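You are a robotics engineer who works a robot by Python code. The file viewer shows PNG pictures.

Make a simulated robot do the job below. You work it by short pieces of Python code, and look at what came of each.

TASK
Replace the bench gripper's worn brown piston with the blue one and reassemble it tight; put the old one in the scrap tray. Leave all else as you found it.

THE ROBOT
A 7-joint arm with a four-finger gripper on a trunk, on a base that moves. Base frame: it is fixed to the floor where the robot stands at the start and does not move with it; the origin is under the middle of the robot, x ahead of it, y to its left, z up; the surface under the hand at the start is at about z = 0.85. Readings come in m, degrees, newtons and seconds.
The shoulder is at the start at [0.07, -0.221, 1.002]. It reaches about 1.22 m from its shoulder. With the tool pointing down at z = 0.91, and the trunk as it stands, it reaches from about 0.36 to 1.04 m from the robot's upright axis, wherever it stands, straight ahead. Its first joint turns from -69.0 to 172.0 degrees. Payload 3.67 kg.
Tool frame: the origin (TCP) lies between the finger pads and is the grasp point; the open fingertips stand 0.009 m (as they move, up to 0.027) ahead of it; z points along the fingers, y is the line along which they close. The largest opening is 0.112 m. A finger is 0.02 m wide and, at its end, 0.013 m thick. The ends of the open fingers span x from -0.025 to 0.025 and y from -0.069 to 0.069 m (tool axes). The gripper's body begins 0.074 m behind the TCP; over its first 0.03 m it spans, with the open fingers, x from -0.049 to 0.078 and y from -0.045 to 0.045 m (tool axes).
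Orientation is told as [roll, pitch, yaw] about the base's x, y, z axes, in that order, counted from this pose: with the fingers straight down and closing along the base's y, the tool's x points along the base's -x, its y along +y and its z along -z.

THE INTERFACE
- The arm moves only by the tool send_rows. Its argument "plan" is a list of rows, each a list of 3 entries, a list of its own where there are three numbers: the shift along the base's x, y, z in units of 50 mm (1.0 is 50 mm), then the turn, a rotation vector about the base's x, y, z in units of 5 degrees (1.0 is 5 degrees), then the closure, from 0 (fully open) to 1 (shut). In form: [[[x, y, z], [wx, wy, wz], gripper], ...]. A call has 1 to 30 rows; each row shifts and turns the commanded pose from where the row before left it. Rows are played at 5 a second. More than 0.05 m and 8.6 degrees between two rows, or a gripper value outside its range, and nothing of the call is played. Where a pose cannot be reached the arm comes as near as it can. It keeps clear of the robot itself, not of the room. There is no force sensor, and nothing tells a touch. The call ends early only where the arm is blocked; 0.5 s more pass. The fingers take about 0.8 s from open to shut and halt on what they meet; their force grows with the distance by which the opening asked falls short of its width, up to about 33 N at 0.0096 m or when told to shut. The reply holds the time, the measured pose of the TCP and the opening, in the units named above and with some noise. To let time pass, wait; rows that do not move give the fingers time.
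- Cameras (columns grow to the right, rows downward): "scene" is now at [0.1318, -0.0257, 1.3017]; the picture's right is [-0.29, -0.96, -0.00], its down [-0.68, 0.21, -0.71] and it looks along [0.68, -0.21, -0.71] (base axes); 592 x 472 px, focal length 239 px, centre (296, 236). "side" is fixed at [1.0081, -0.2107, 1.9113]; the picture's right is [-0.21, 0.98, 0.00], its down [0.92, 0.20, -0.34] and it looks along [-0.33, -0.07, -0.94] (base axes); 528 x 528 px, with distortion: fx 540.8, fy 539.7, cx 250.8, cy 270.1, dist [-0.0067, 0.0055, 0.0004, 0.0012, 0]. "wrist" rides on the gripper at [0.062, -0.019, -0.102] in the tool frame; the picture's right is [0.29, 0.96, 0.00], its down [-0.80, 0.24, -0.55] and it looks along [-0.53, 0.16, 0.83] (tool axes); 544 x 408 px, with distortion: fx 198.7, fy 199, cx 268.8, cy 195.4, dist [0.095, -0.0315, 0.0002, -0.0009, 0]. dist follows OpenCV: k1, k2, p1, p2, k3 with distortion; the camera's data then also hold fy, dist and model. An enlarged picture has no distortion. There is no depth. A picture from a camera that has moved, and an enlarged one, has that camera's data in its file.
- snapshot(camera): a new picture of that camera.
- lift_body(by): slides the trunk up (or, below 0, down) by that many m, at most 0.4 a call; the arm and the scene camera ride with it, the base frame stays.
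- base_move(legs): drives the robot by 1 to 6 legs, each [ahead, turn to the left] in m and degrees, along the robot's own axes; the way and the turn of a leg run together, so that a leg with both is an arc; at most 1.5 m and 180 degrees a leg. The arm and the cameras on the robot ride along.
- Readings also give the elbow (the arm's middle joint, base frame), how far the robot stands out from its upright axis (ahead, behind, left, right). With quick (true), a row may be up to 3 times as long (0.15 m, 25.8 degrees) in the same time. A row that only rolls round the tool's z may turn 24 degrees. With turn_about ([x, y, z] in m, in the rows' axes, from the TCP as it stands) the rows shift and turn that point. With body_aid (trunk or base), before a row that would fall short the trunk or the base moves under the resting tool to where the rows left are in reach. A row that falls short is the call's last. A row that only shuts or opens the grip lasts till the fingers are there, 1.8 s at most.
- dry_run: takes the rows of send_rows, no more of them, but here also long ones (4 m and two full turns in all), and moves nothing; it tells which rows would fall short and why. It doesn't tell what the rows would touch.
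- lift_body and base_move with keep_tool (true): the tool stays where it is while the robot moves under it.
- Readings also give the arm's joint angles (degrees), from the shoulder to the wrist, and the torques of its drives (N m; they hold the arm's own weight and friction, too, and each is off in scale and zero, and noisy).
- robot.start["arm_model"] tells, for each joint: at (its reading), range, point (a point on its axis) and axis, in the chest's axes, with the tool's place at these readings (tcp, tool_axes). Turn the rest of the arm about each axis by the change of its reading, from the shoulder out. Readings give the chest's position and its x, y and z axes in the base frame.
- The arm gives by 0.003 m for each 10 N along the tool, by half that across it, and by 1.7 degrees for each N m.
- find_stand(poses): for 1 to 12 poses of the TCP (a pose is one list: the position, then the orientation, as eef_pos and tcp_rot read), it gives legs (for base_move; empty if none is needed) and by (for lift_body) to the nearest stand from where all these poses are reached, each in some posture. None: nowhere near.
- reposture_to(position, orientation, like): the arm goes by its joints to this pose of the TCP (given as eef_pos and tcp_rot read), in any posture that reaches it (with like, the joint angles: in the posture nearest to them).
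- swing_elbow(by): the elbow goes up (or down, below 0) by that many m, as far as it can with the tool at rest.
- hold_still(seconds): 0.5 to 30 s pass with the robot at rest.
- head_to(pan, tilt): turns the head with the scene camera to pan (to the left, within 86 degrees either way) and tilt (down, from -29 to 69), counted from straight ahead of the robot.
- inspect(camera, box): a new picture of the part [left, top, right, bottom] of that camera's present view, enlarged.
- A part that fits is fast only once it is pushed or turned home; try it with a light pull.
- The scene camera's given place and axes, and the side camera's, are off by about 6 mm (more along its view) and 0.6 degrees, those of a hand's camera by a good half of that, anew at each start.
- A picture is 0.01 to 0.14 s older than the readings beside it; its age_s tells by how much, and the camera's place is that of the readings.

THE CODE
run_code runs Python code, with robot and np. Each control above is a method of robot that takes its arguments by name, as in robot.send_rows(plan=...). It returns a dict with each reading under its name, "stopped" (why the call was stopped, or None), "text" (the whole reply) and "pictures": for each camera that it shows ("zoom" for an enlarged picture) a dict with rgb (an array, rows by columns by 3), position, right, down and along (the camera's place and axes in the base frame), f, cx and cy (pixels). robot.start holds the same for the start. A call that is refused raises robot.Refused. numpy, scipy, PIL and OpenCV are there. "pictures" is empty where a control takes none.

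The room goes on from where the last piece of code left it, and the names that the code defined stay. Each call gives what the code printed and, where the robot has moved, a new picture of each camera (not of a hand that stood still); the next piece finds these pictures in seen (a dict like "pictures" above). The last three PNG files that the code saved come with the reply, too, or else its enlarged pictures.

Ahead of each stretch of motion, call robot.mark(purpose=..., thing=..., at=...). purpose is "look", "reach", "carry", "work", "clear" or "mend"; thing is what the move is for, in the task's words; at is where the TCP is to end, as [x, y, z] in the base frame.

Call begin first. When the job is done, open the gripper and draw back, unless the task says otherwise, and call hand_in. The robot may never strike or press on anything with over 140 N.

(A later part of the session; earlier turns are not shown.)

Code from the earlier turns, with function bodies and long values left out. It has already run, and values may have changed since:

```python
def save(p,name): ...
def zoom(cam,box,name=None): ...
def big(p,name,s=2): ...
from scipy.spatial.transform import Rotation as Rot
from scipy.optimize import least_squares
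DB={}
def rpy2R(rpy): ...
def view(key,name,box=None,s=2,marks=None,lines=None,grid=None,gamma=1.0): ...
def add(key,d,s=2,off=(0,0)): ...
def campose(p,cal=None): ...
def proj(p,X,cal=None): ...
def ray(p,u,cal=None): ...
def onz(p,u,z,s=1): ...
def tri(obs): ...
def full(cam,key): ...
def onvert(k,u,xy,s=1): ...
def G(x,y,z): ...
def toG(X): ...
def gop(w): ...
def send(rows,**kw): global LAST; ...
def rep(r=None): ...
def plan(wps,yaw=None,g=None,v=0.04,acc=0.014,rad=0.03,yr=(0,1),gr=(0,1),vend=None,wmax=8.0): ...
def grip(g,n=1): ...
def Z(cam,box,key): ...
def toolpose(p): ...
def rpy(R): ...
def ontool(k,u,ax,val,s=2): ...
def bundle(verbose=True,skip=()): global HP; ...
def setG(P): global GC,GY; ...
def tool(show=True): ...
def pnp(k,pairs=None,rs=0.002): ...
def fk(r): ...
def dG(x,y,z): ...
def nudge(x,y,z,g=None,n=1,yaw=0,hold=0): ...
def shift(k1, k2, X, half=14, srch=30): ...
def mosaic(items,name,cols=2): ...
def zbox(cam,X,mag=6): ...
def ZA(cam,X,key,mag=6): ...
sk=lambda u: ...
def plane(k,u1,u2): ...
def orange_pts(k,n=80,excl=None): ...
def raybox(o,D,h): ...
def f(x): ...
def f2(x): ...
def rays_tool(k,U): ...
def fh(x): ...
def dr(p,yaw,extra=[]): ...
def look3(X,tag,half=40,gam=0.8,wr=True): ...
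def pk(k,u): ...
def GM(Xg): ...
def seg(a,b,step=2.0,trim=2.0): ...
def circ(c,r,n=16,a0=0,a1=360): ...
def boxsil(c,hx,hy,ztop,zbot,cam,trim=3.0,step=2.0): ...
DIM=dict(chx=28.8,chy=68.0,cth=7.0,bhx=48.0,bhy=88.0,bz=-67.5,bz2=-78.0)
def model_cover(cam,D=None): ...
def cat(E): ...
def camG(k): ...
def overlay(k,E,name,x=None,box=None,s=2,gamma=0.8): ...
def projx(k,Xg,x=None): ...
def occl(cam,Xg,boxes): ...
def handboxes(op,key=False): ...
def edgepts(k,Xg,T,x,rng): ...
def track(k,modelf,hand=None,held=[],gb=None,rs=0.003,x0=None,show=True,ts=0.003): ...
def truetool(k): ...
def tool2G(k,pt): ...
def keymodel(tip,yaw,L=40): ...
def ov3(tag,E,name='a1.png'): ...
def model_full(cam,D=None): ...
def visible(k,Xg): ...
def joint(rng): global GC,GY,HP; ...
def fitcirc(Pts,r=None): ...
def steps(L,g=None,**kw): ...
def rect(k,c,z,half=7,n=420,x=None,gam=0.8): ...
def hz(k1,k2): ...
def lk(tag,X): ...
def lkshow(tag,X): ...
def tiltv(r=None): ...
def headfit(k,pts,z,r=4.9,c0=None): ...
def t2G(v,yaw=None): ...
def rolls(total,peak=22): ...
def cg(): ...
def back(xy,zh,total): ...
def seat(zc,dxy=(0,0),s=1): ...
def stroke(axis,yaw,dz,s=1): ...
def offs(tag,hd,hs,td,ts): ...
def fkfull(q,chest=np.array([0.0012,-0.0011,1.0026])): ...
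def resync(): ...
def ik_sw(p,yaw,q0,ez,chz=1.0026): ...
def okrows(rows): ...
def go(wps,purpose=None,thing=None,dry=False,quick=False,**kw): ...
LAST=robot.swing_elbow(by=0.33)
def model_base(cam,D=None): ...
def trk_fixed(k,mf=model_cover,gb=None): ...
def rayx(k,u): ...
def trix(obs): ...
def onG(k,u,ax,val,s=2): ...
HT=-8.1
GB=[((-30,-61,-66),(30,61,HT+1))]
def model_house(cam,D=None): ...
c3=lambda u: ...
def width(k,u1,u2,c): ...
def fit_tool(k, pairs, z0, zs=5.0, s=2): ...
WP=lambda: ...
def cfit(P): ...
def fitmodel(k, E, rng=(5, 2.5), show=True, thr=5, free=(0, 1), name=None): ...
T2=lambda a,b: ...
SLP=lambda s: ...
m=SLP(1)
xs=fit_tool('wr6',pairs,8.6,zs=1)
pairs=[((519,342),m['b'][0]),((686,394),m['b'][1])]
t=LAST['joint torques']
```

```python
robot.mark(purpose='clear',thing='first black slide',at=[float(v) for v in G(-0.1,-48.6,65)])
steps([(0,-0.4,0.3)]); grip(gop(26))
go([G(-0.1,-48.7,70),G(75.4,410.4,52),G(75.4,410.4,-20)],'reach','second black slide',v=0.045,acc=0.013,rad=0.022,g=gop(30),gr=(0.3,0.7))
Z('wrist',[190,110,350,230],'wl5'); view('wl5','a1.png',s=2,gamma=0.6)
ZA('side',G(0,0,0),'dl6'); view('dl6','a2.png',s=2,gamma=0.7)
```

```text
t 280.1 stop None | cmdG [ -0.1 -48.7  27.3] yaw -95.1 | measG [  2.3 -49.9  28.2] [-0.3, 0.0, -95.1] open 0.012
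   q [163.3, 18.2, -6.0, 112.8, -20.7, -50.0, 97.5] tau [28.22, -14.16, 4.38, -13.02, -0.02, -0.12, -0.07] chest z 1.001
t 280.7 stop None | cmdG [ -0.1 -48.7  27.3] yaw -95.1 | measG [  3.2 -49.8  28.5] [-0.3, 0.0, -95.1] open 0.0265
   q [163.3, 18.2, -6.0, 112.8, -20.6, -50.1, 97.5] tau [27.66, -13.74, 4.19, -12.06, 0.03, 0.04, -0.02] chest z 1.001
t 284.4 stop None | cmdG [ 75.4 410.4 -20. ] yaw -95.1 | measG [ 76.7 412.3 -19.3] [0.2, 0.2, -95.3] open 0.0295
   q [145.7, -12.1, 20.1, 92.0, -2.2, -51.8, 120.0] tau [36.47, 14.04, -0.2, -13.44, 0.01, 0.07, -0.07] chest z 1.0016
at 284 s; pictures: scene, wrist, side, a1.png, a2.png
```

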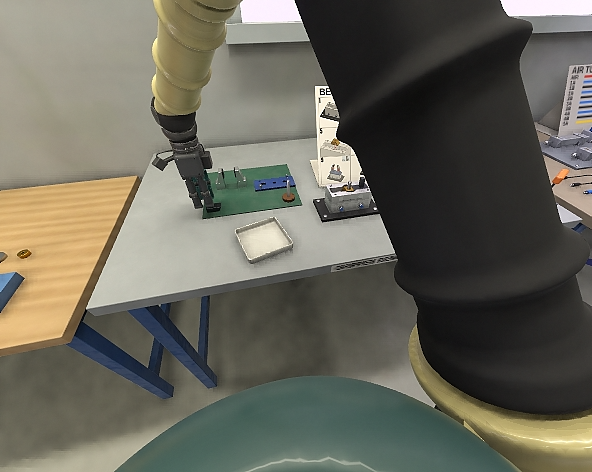

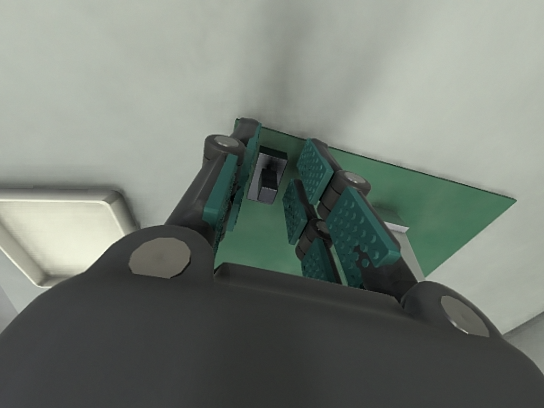

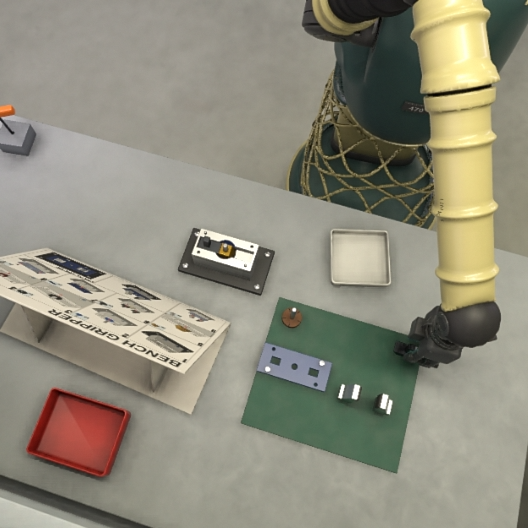

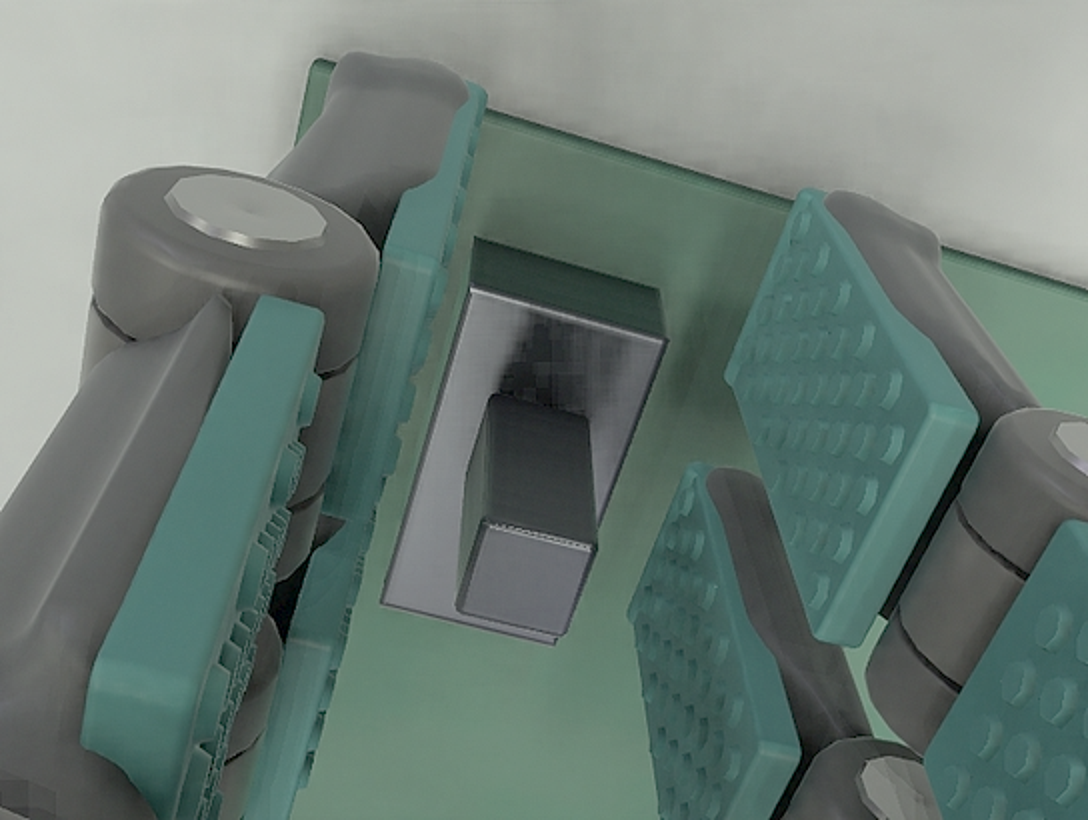

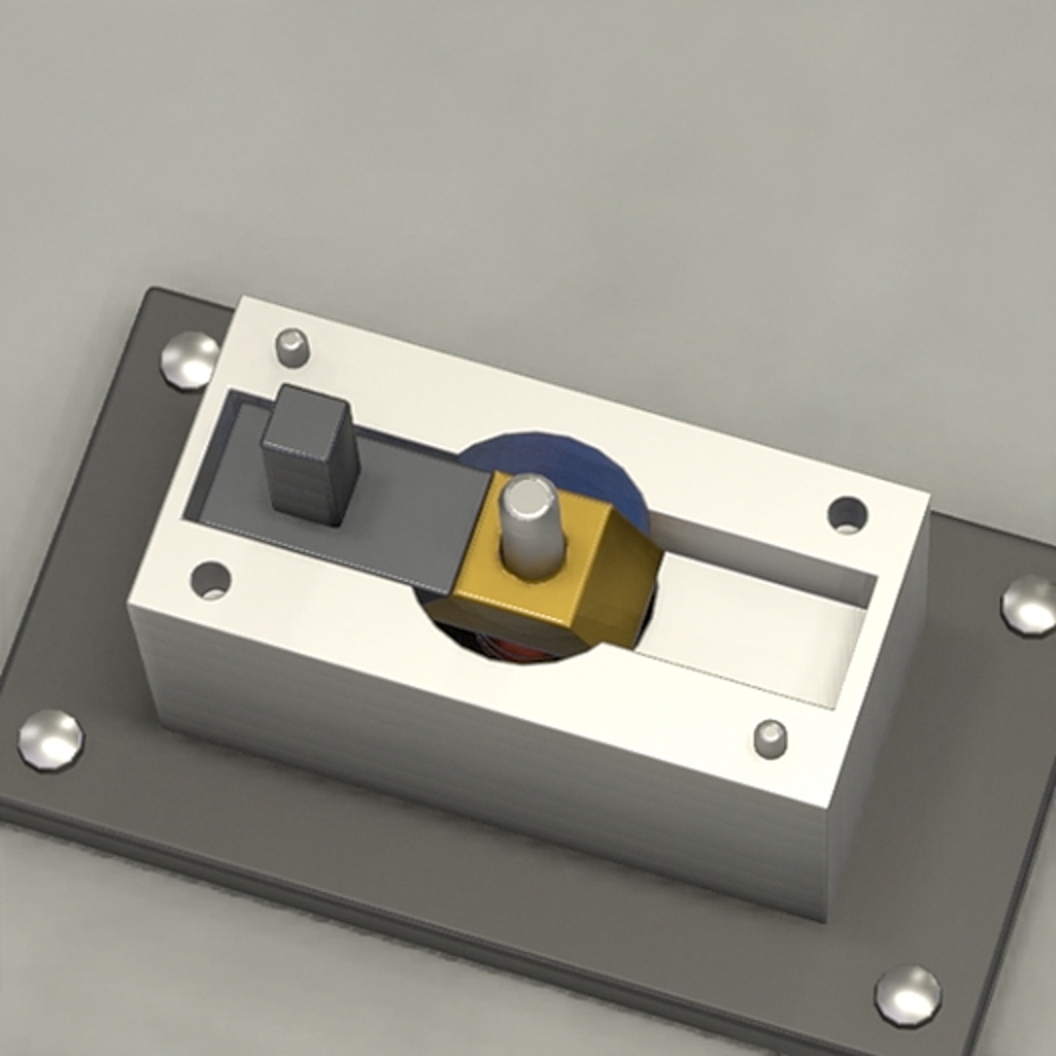

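```python
m=SLP(-1)
pairs=list(zip([(382,603),(557,645),(470,286),(668,340)],m['b']))+list(zip([(484,519),(597,548),(567,635),(458,609)],m['p']))
xs=fit_tool('wl5',pairs,12,zs=3)
trk_fixed('dl6',model_house,GB)
print('R slide',[np.round(onG('dl6',u,2,-9),2) for u in [(490,478),(448,594),(243,402),(203,522)]],'post',np.round(onG('dl6',(307,421),2,19.7),2))
print('wedge',[np.round(onG('dl6',u,2,-8.7),2) for u in [(496,471),(612,505),(571,627),(454,594)]],'slot end',np.round(onG('dl6',(878,575),2,HT),2),np.round(onG('dl6',(836,709),2,HT),2))
```

```text
wl5 origin in tool [-15.79   0.67  13.39] yaw 0.67 rms 0.59
dl6 [-0.28 -0.05 -0.46] [0. 0. 0.] 382 391 0.18
R slide [array([-10.12, -10.27,  -9.  ]), array([ 11.3 , -10.42,  -9.  ]), array([-10.88, -53.27,  -9.  ]), array([ 11.2, -52.6,  -9. ])] post [  0.11 -36.26  19.7 ]
wedge [array([-11.48,  -9.67,  -8.7 ]), array([-11.4 ,  10.32,  -8.7 ]), array([10.93, 10.51, -8.7 ]), array([11.11, -9.44, -8.7 ])] slot end [-12.34  55.52  -8.1 ] [11.93 55.87 -8.1 ]
at 284 s; pictures: none, as the robot has not moved
```

```python
steps([(0.4,-0.7,-3),(0.1,-0.3,-2)],g=gop(24))
Z('wrist',[190,110,350,230],'wl6a')
grip(1.0)
Z('wrist',[190,110,350,230],'wl6'); mosaic([('wl6a',[150,80,400,380],2,0.6),('wl6',[150,80,400,380],2,0.6)],'a1.png')
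if 0.008<LAST['opening']<0.014:
    go([G(75.9,409.4,58),G(30,200,70),G(0.0,54.9,70),G(0.0,54.9,49)],'carry','second black slide',v=0.04,acc=0.011,rad=0.02)
    Z('wrist',[170,60,390,230],'wl7')
    x=track('wl7',model_house,handboxes(11),gb=GB,held=[((-42,-12,36),(4,12,54))])
    ZA('side',G(0,20,0),'dl7'); view('dl7','a3.png',s=2,gamma=0.7)
    ZA('scene',G(0,20,0),'sl7'); view('sl7','a2.png',s=2,gamma=0.7)
```

```text
t 285.2 stop None | cmdG [ 75.9 409.4 -25. ] yaw -95.1 | measG [ 77.8 411.1 -22.1] [0.2, 0.2, -95.3] open 0.0236
   q [145.3, -12.1, 19.9, 92.0, -2.3, -51.4, 119.8] tau [37.73, 13.66, -0.2, -13.63, 0.02, 0.08, -0.02] chest z 1.0016
t 286.2 stop None | cmdG [ 75.9 409.4 -25. ] yaw -95.1 | measG [ 77.9 411.  -22.5] [0.2, 0.2, -95.3] open 0.012
   q [145.2, -12.1, 19.9, 92.0, -2.3, -51.4, 119.8] tau [38.13, 14.68, -0.18, -13.56, -0.09, 0.16, 0.0] chest z 1.0016
t 289.6 stop None | cmdG [-0.  54.9 49. ] yaw -95.1 | measG [ 0.3 54.6 48.3] [0.2, 0.1, -95.2] open 0.012
   q [163.3, 11.8, 1.6, 113.9, -15.4, -50.3, 103.3] tau [28.57, -8.17, 2.99, -13.3, -0.1, -0.05, 0.03] chest z 1.0019
wl7 tool G [-1.1  53.23 47.75] rpy [  0.08   0.01 -95.25] -cmd [-1.1  -1.67 -1.25] n 78 / 78 med res 0.06
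at 290 s; pictures: scene, wrist, side, a1.png, a3.png, a2.png
```

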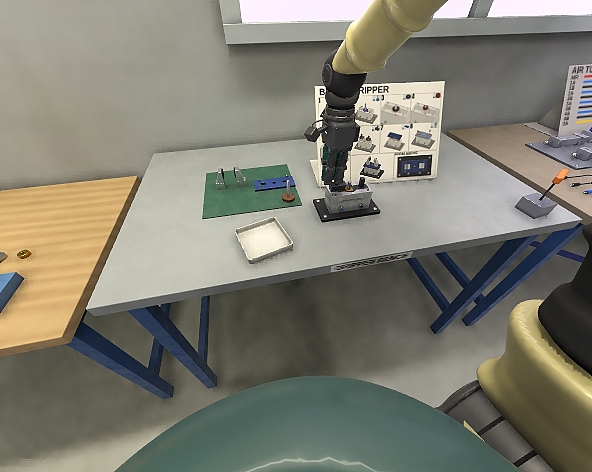

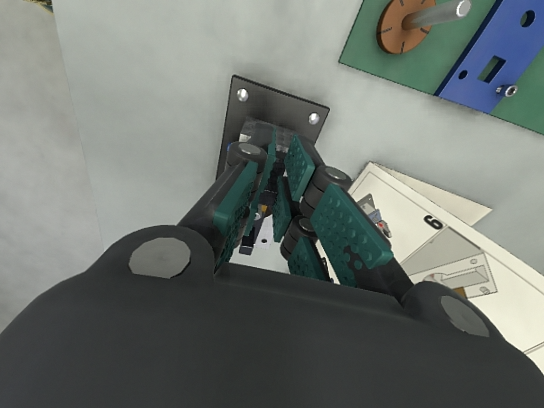

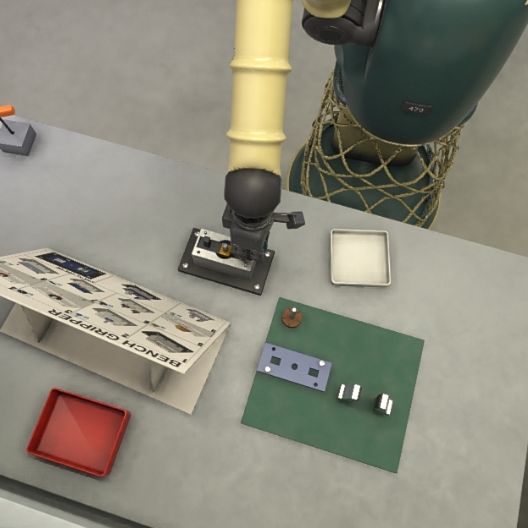

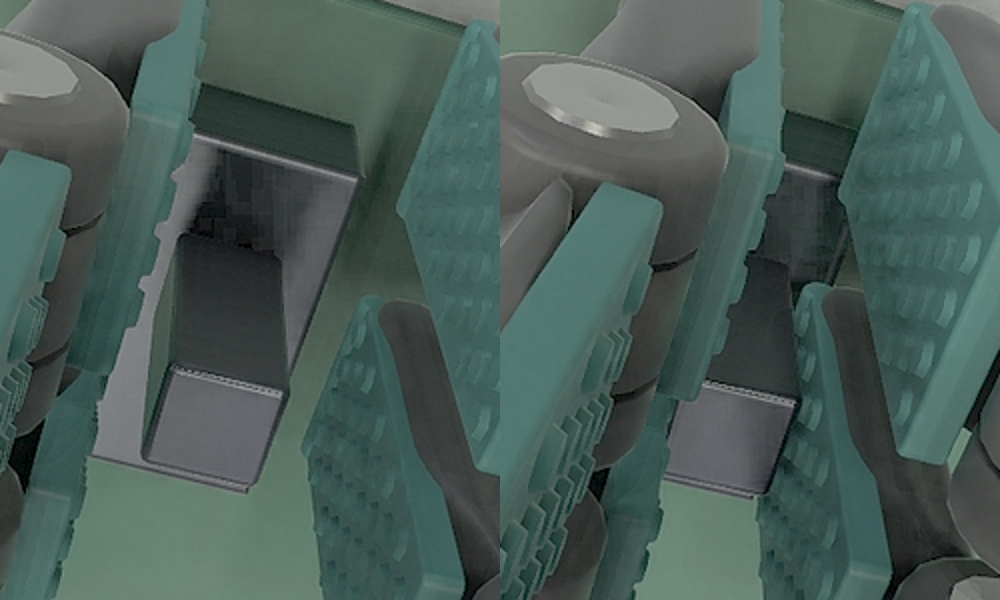

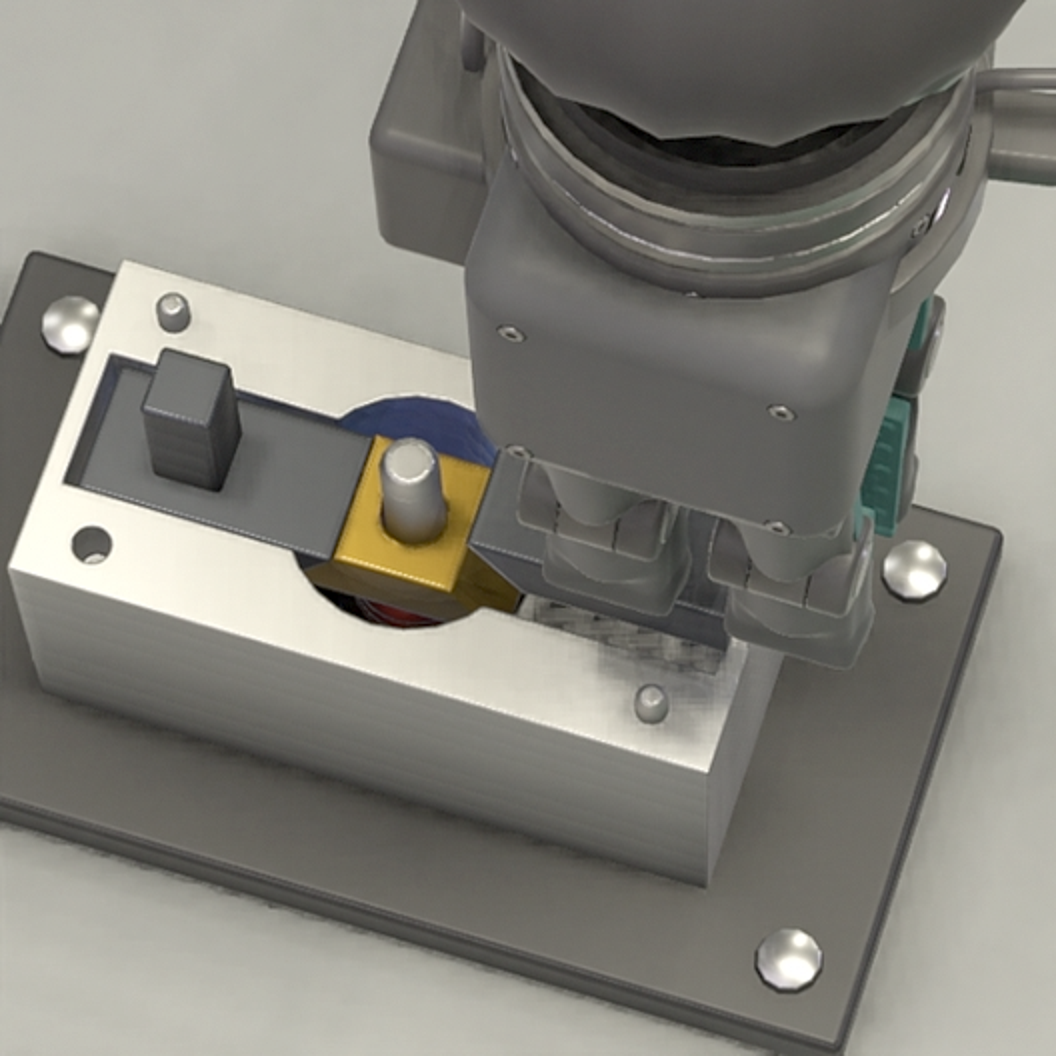

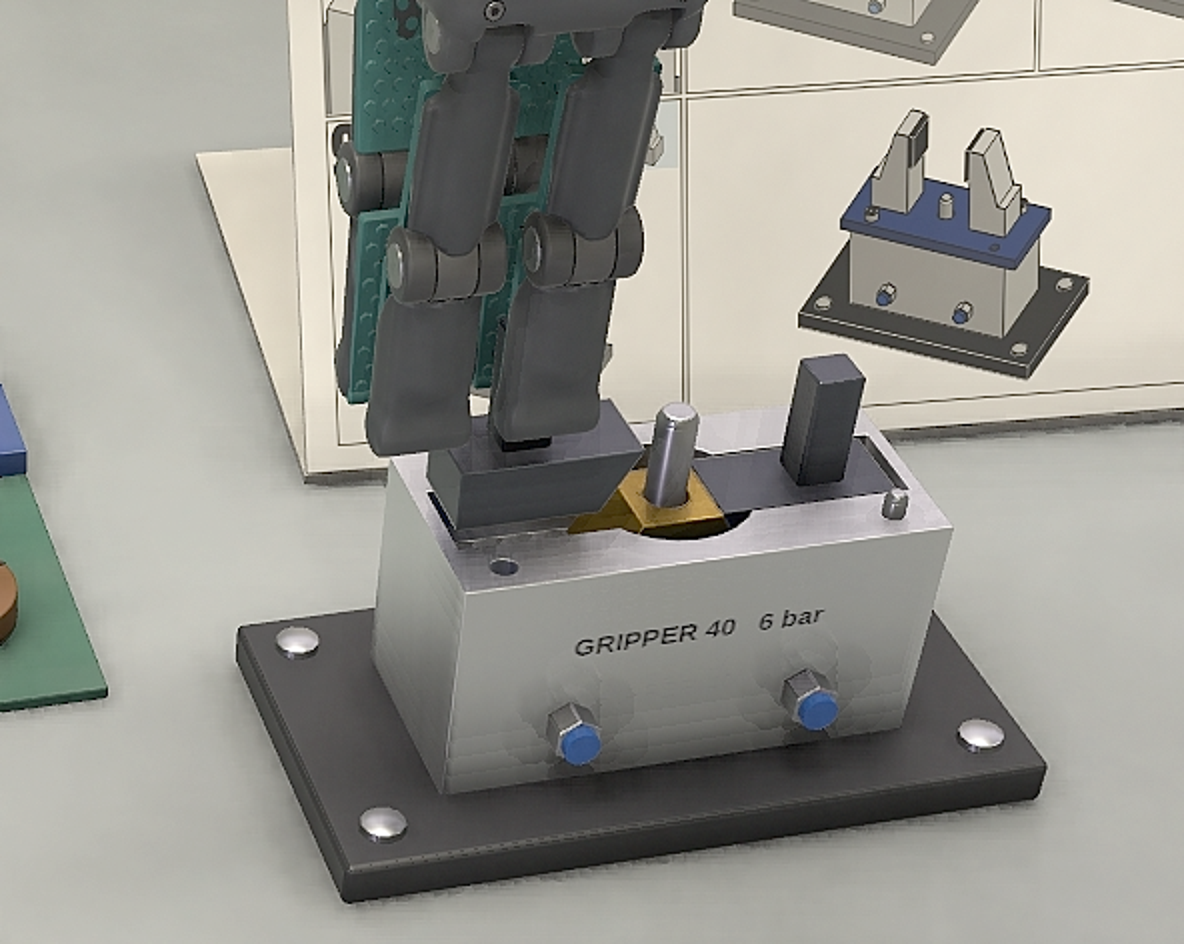

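```python
trk_fixed('dl7',model_house,GB); trk_fixed('sl7',model_house,GB)
T2=lambda a,b: np.round(trix([('dl7',np.array(a)/2),('sl7',np.array(b)/2)]),2)
print('inner +x',T2((470,542),(611,398)),'inner -x',T2((498,455),(643,452)))
print('scene near face',[np.round(onG('sl7',u,0,-12.2),2) for u in [(455,478),(643,452),(601,508),(457,528)]])
print('slot end scene',np.round(onG('sl7',(457,541),2,HT),2),np.round(onG('sl7',(428,492),2,HT),2))
mosaic([('sl7',[195,180,345,290],6,0.6),('dl7',[220,210,380,350],5,0.6)],'a1.png',cols=1)
print(tool2G('wl7',(-15.3,0,8.9)))
```

```text
dl7 [0.16 0.18 0.33] [-0. -0.  0.] 314 389 0.36
sl7 [-0.35  0.16  0.17] [0. 0. 0.] 392 429 0.29
inner +x [ 9.77 13.74 12.99] inner -x [-7.55 12.32  8.91]
scene near face [array([-12.2 ,  58.72,  11.8 ]), array([-12.2 ,  13.78,  12.21]), array([-12.2 ,  21.95,  -1.73]), array([-12.2 ,  56.83,  -1.97])]
slot end scene [-8.8  55.08 -8.1 ] [11.94 55.46 -8.1 ]
[-1.1358 37.931  38.8474]
at 290 s; pictures: a1.png
```

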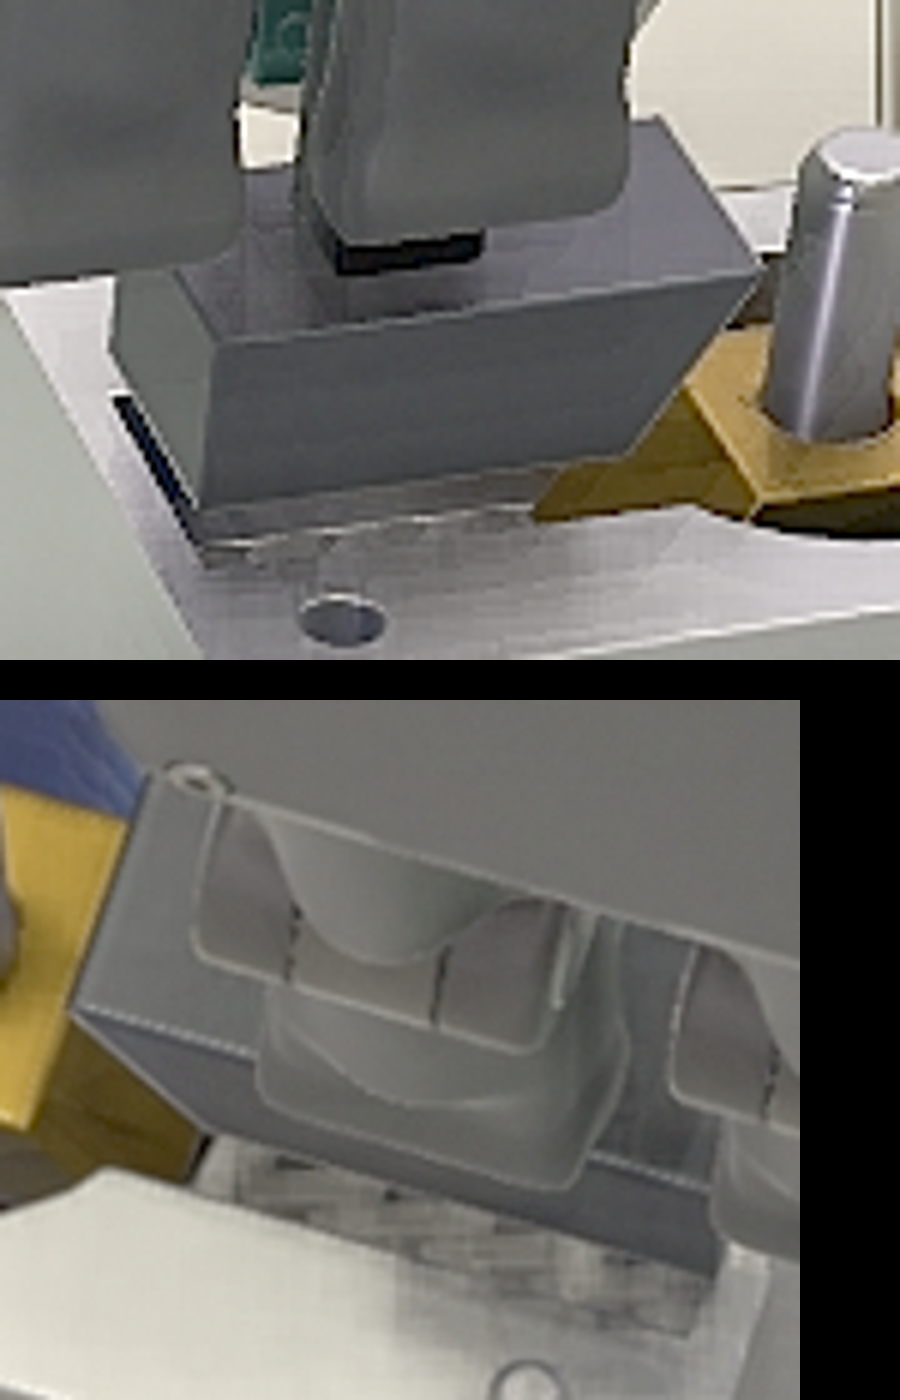

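```python
def fit_obj(obs,x0,free_rot=False):
    # obs: (key, pixel at 1x, model point); pose = G shift + yaw (+ tilts)
    def f(v):
        R=Rot.from_rotvec([v[4],v[5],v[3]]).as_matrix(); r=[]
        for k,u,q in obs: r+=list(projx(k,(R@np.array(q,float)+v[:3])[None],DB[k].get('x'))[0]-np.array(u))
        return np.r_[r,v[4:]*(20 if free_rot else 1e4)]
    s=least_squares(f,np.r_[x0,0,0,0],x_scale=[1,1,1,.02,.02,.02]); print('pos',np.round(s.x[:3],2),'yaw,rx,ry',np.round(np.degrees(s.x[3:]),2),'rms',np.round(np.sqrt(np.mean(s.fun[:-2]**2)),2)); return s.x
H=15
ob=[('sl7',(230.8,237.5),(-11.3,17,0)),('sl7',(228.3,265),(-11.3,17,-H)),('sl7',(322.5,224.5),(-11.3,-26.7,0)),('sl7',(300.3,255.5),(-11.3,-17.5,-H)),('sl7',(304.5,199.7),(11.3,-26.7,0)),('sl7',(213.3,239.2),(11.3,17,-H)),
    ('dl7',(234.6,271.4),(11.3,-26.7,0)),('dl7',(363,326.6),(11.3,17,-H)),('dl7',(261,296),(11.3,-17.5,-H))]
v=fit_obj(ob,(0,38,11)); v=fit_obj(ob,(0,38,11),True)
print(np.round(trix([('dl7',(363,326.6)),('sl7',(213.3,239.2))]),2),np.round(trix([('dl7',(234.6,271.4)),('sl7',(304.5,199.7))]),2))
view('wl7','a1.png',s=2,gamma=0.6)
```

```text
pos [-1.24 40.1  12.64] yaw,rx,ry [-0.02 -0.    0.  ] rms 0.67
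pos [-1.1  40.25 12.52] yaw,rx,ry [-0.27 -0.93  0.97] rms 0.46
[10.1  56.86 -2.92] [ 9.9  13.85 12.61]
at 290 s; pictures: a1.png
```

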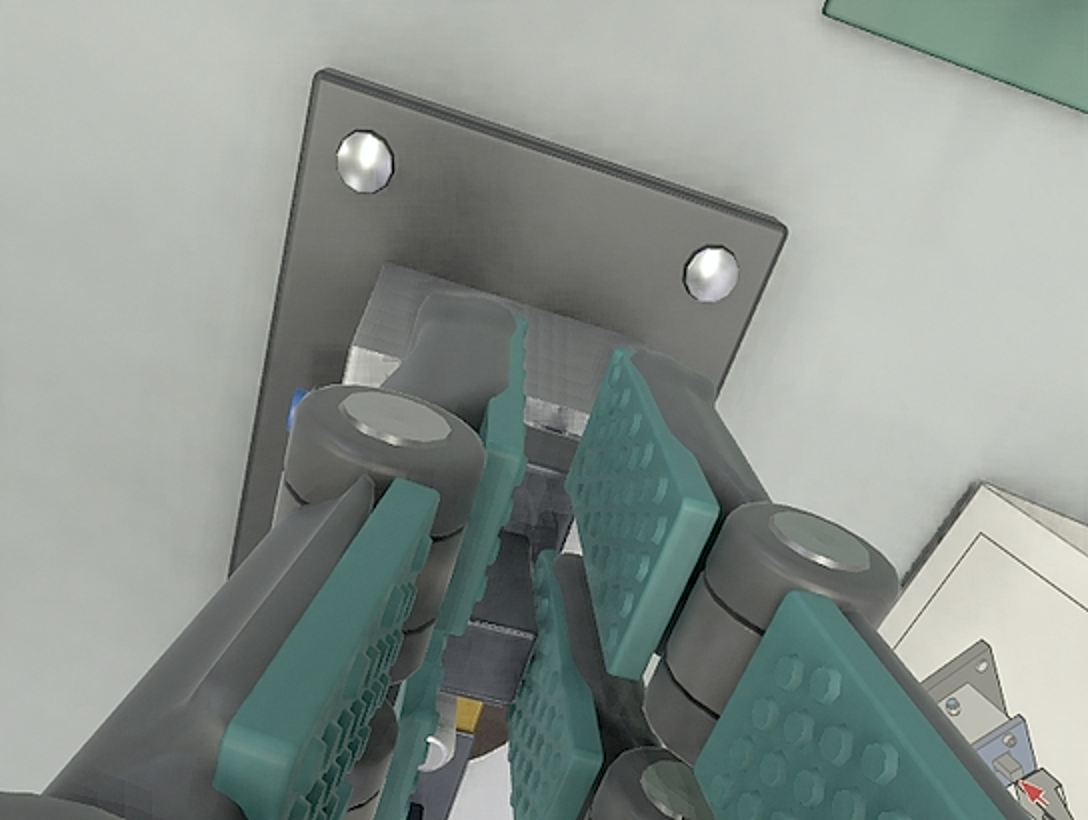

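```python
Z('wrist',[255,125,315,170],'wl7z'); view('wl7z','a1.png',s=2,gamma=0.6)
print('house edge',np.round(onG('wl7',(370,350),2,HT),2),np.round(onG('wl7',(555,405),2,HT),2))
print('slide bottom',np.round(onG('wl7',(555,436),2,-2.9),2),'slide top',np.round(onG('wl7',(550,469),2,12.4),2))
```

```text
house edge [-26.01  59.5   -8.1 ] [ 4.94 59.32 -8.1 ]
slide bottom [ 5.71 56.12 -2.9 ] slide top [ 3.91 56.47 12.4 ]
at 290 s; pictures: a1.png
```

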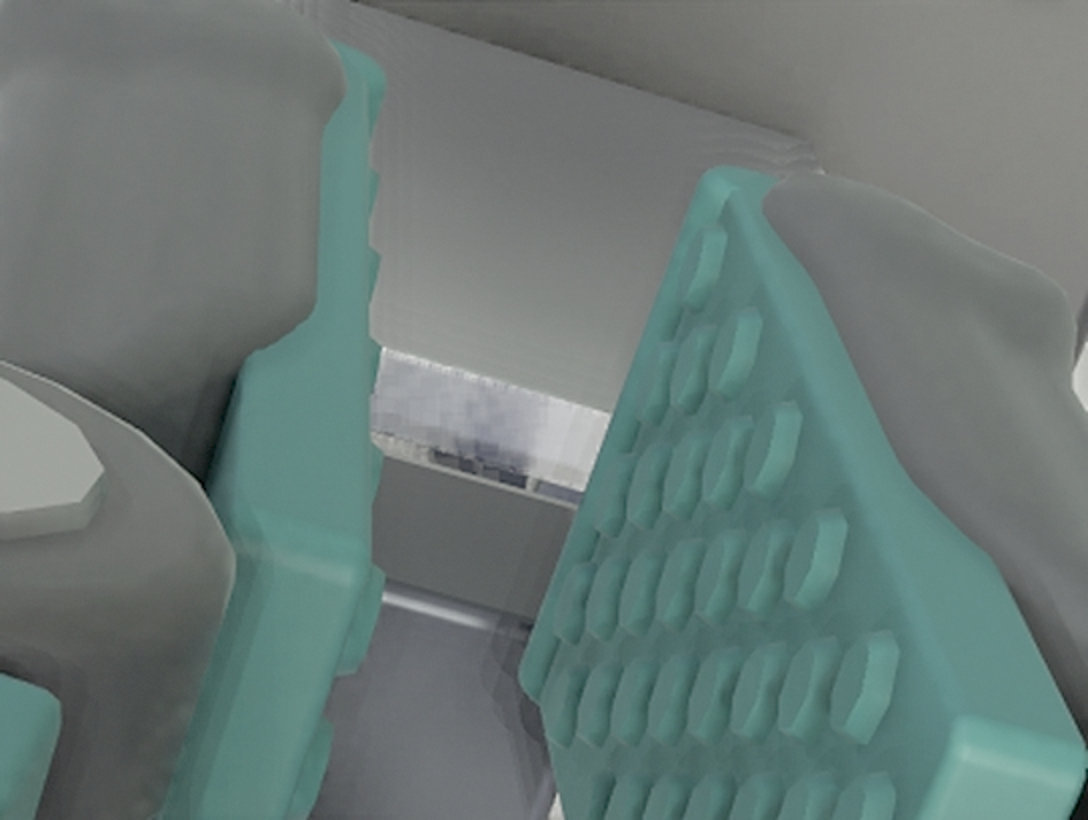

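```python
robot.mark(purpose='carry',thing='second black slide',at=[float(v) for v in G(1.1,52.7,27.2)])
steps([(1.1,-2.2,-1),(0,0,-2),(0,0,-2.5),(0,0,-3)])
t=LAST['joint torques']
if t[0]>26.3 and t[3]<-11.8:
    steps([(0,0,-3.5),(0,0,-4.5),(0,0,-3.3),(0,0,-2)])
ZA('side',G(0,20,0),'dl8'); view('dl8','a1.png',s=2,gamma=0.7)
ZA('scene',G(0,20,0),'sl8'); view('sl8','a2.png',box=[170,150,480,320],s=3.5,gamma=0.7)
```

```text
t 290.9 stop None | cmdG [ 1.1 52.7 40.5] yaw -95.1 | measG [ 3.  51.5 40.4] [0.1, 0.1, -95.2] open 0.012
   q [162.6, 11.9, 1.3, 113.8, -15.5, -49.6, 103.0] tau [28.66, -8.57, 3.26, -13.77, -0.05, 0.49, -0.02] chest z 1.0019
t 291.9 stop None | cmdG [ 1.1 52.7 27.2] yaw -95.1 | measG [ 2.3 52.3 27.7] [0.2, 0.1, -95.2] open 0.012
   q [161.8, 11.8, 1.0, 114.6, -15.6, -48.1, 103.0] tau [29.03, -7.31, 2.74, -12.71, -0.03, 0.0, -0.08] chest z 1.0019
at 292 s; pictures: scene, wrist, side, a1.png, a2.png
```

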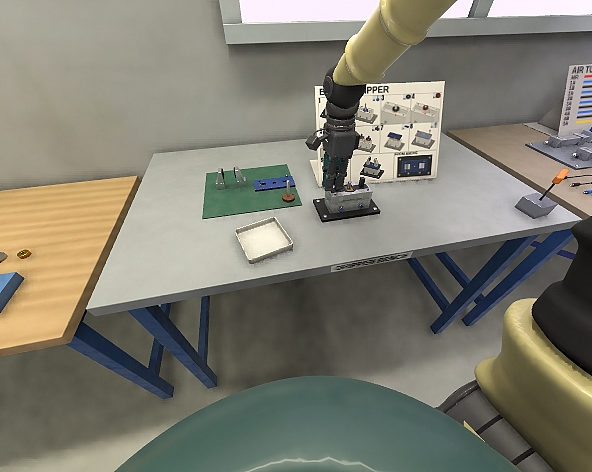

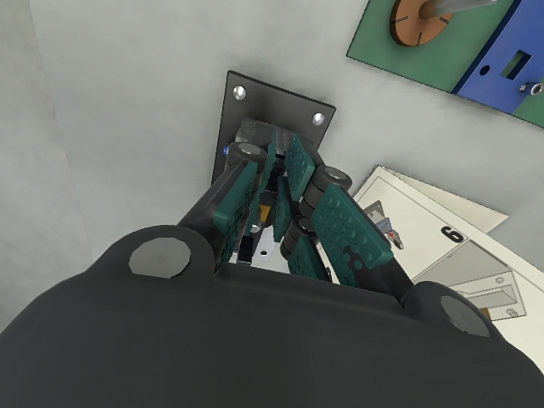

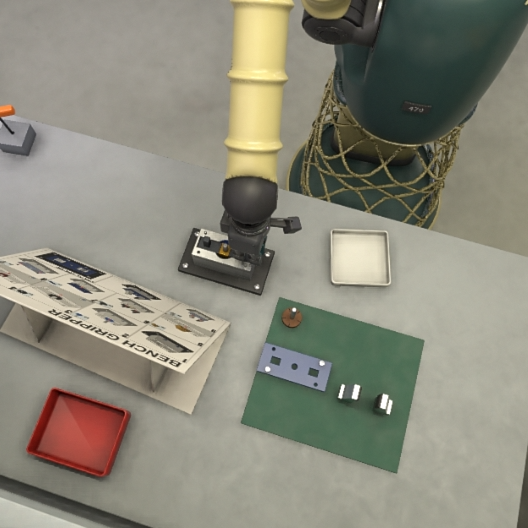

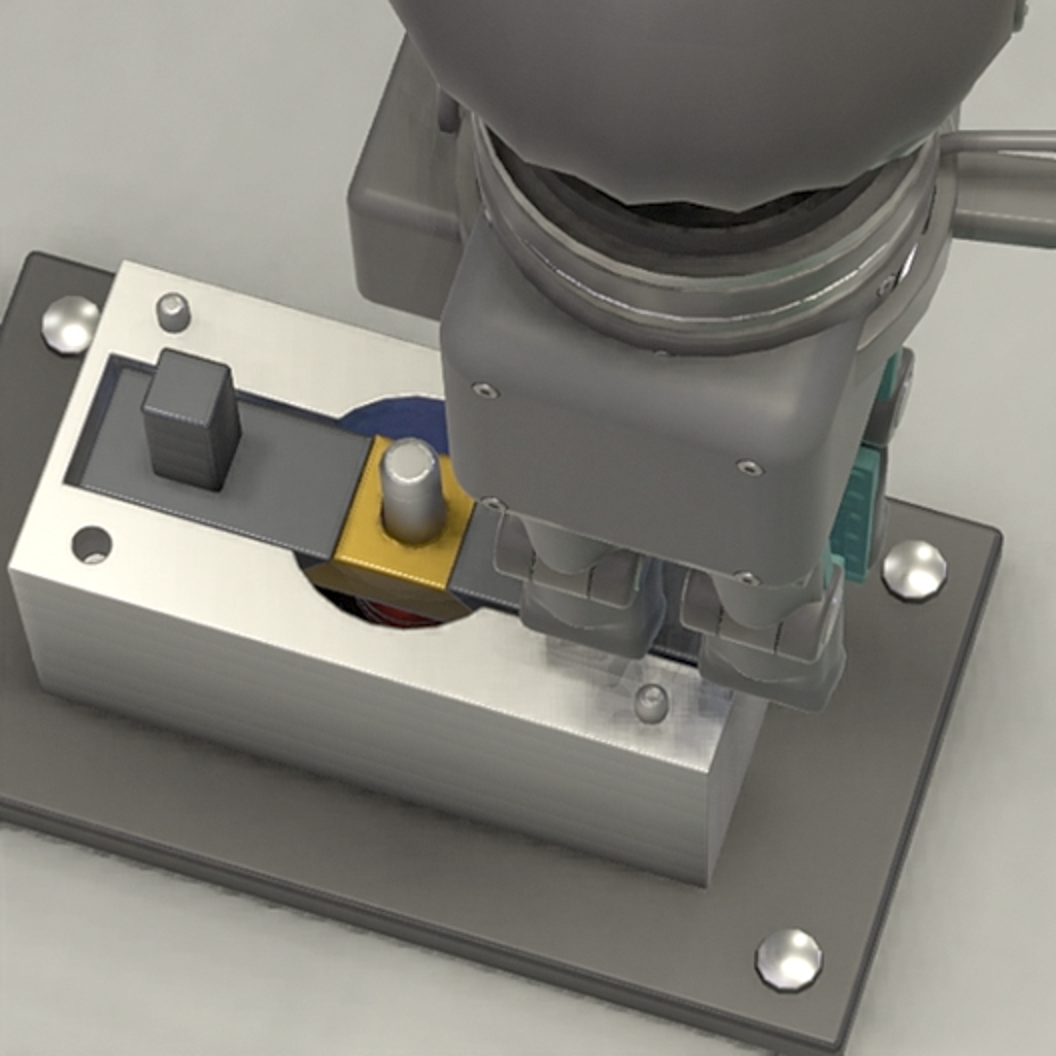

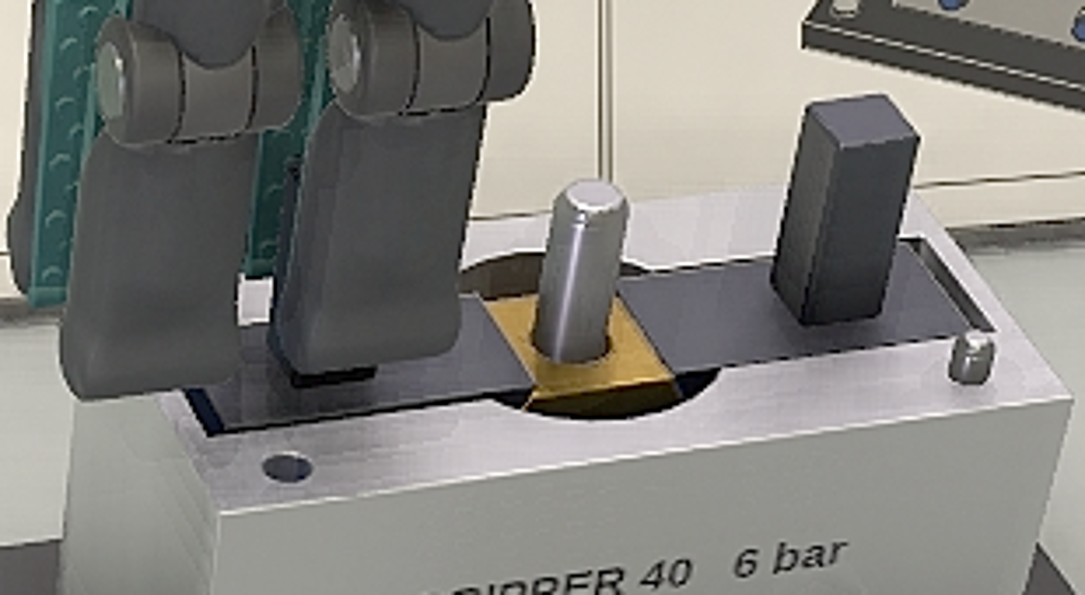

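```python
trk_fixed('dl8',model_house,GB); trk_fixed('sl8',model_house,GB)
mosaic([('sl8',[270,215,400,285],8,0.6),('dl8',[150,200,280,320],6,0.6)],'a1.png',cols=1)
print('L',np.round(trix([('dl8',(224.5,296.5)),('sl8',(306.6,233.7))]),2),'R',np.round(trix([('dl8',(165,279.5)),('sl8',(170+616/3.5,150+281/3.5))]),2))
```

```text
dl8 [0.11 0.18 0.28] [-0. -0. -0.] 297 389 0.34
sl8 [-0.35  0.06  0.18] [0. 0. 0.] 356 429 0.3
L [11.53  9.86 -7.71] R [ 11.38 -10.41  -8.6 ]
at 292 s; pictures: a1.png
```

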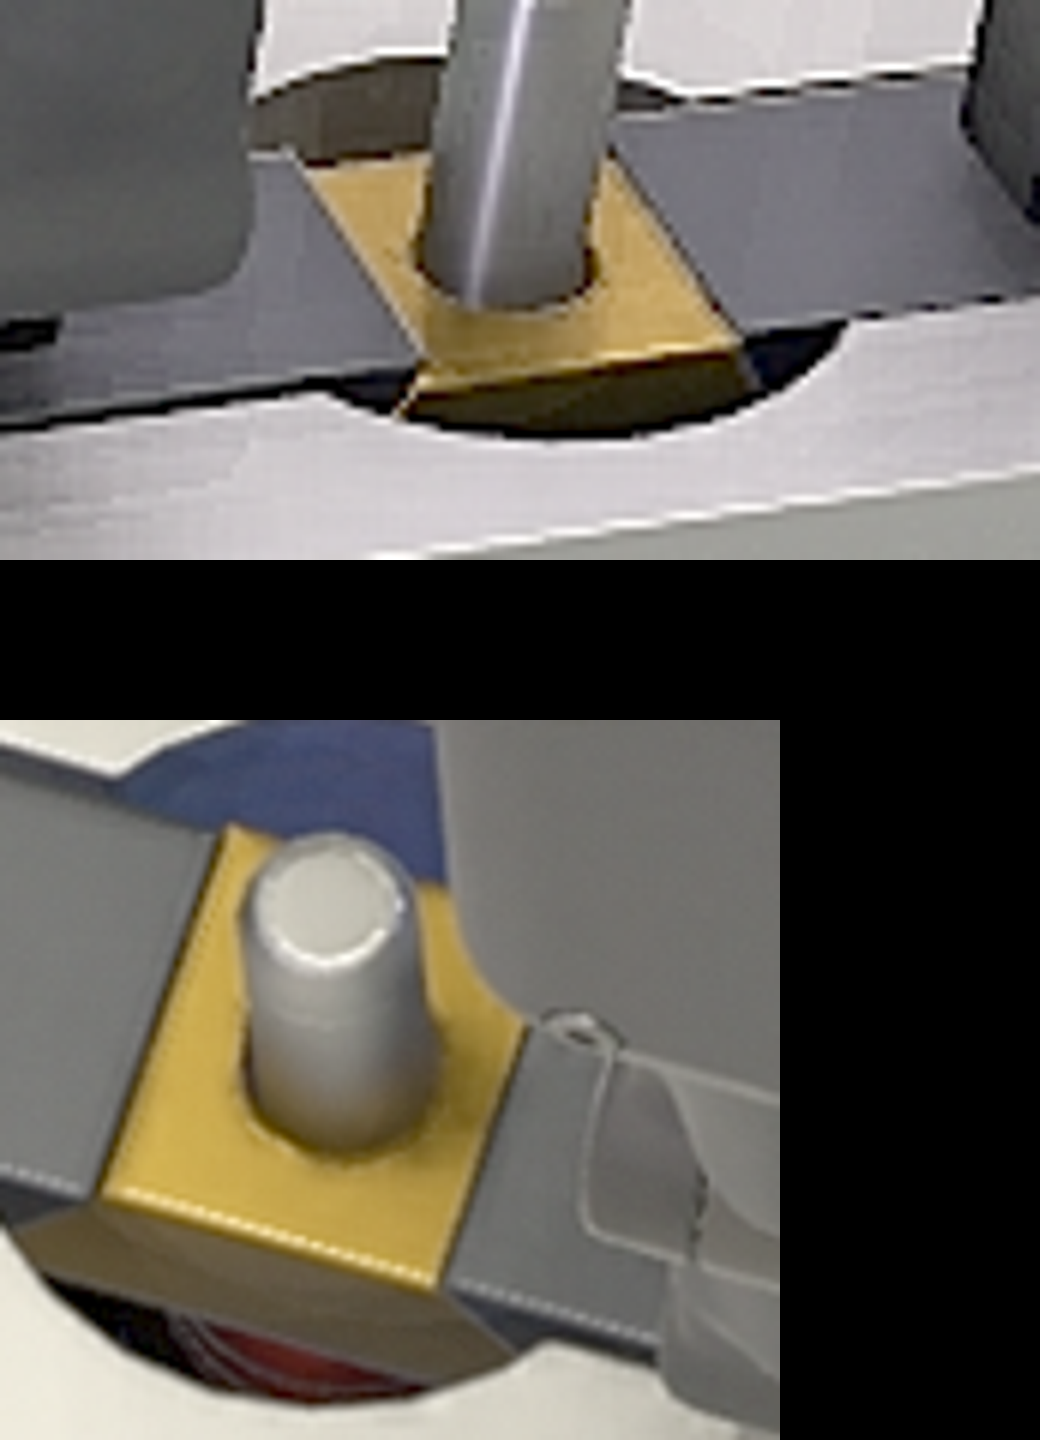

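```python
steps([(0,1.0,-0.6),(0,0,-1.0),(0,0,0)])
robot.mark(purpose='clear',thing='second black slide',at=[float(v) for v in G(1,53.7,65)])
grip(gop(26))
ZA('scene',G(0,20,0),'sl9'); view('sl9','a1.png',box=[170,150,480,320],s=3.5,gamma=0.7)
ZA('side',G(170,195,-70),'dc6'); view('dc6','a2.png',s=2); ZA('scene',G(170,195,-70),'sc6'); view('sc6','a3.png',s=2)
print(DIM)
```

```text
t 292.5 stop None | cmdG [ 1.1 53.7 25.6] yaw -95.1 | measG [ 1.3 52.2 26.9] [0.2, 0.2, -95.2] open 0.012
   q [161.8, 11.8, 1.0, 114.6, -15.5, -47.9, 103.0] tau [28.3, -7.08, 2.29, -11.94, -0.15, -0.02, -0.06] chest z 1.0019
t 293.1 stop None | cmdG [ 1.1 53.7 25.6] yaw -95.1 | measG [ 3.  53.  26.3] [0.2, 0.2, -95.2] open 0.0263
   q [161.6, 11.8, 1.0, 114.6, -15.5, -47.7, 103.0] tau [28.65, -8.29, 3.21, -12.69, 0.01, -0.11, -0.02] chest z 1.0018
{'chx': np.float64(28.655829359931708), 'chy': np.float64(67.56405983753501), 'cth': np.float64(8.0759084011699), 'bhx': np.float64(49.757051751164525), 'bhy': np.float64(89.40013957130188), 'bz': np.float64(-68.39732875134048), 'bz2': np.float64(-79.54821819690297), 'px': np.float64(21.07714102305108), 'py': np.float64(47.81931279281432), 'rh': np.float64(3.427823527935011), 'rr': 6.4, 'sh': 5.9, 'rs': 4.9}
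at 293 s; pictures: scene, wrist, side, a1.png, a2.png, a3.png
```

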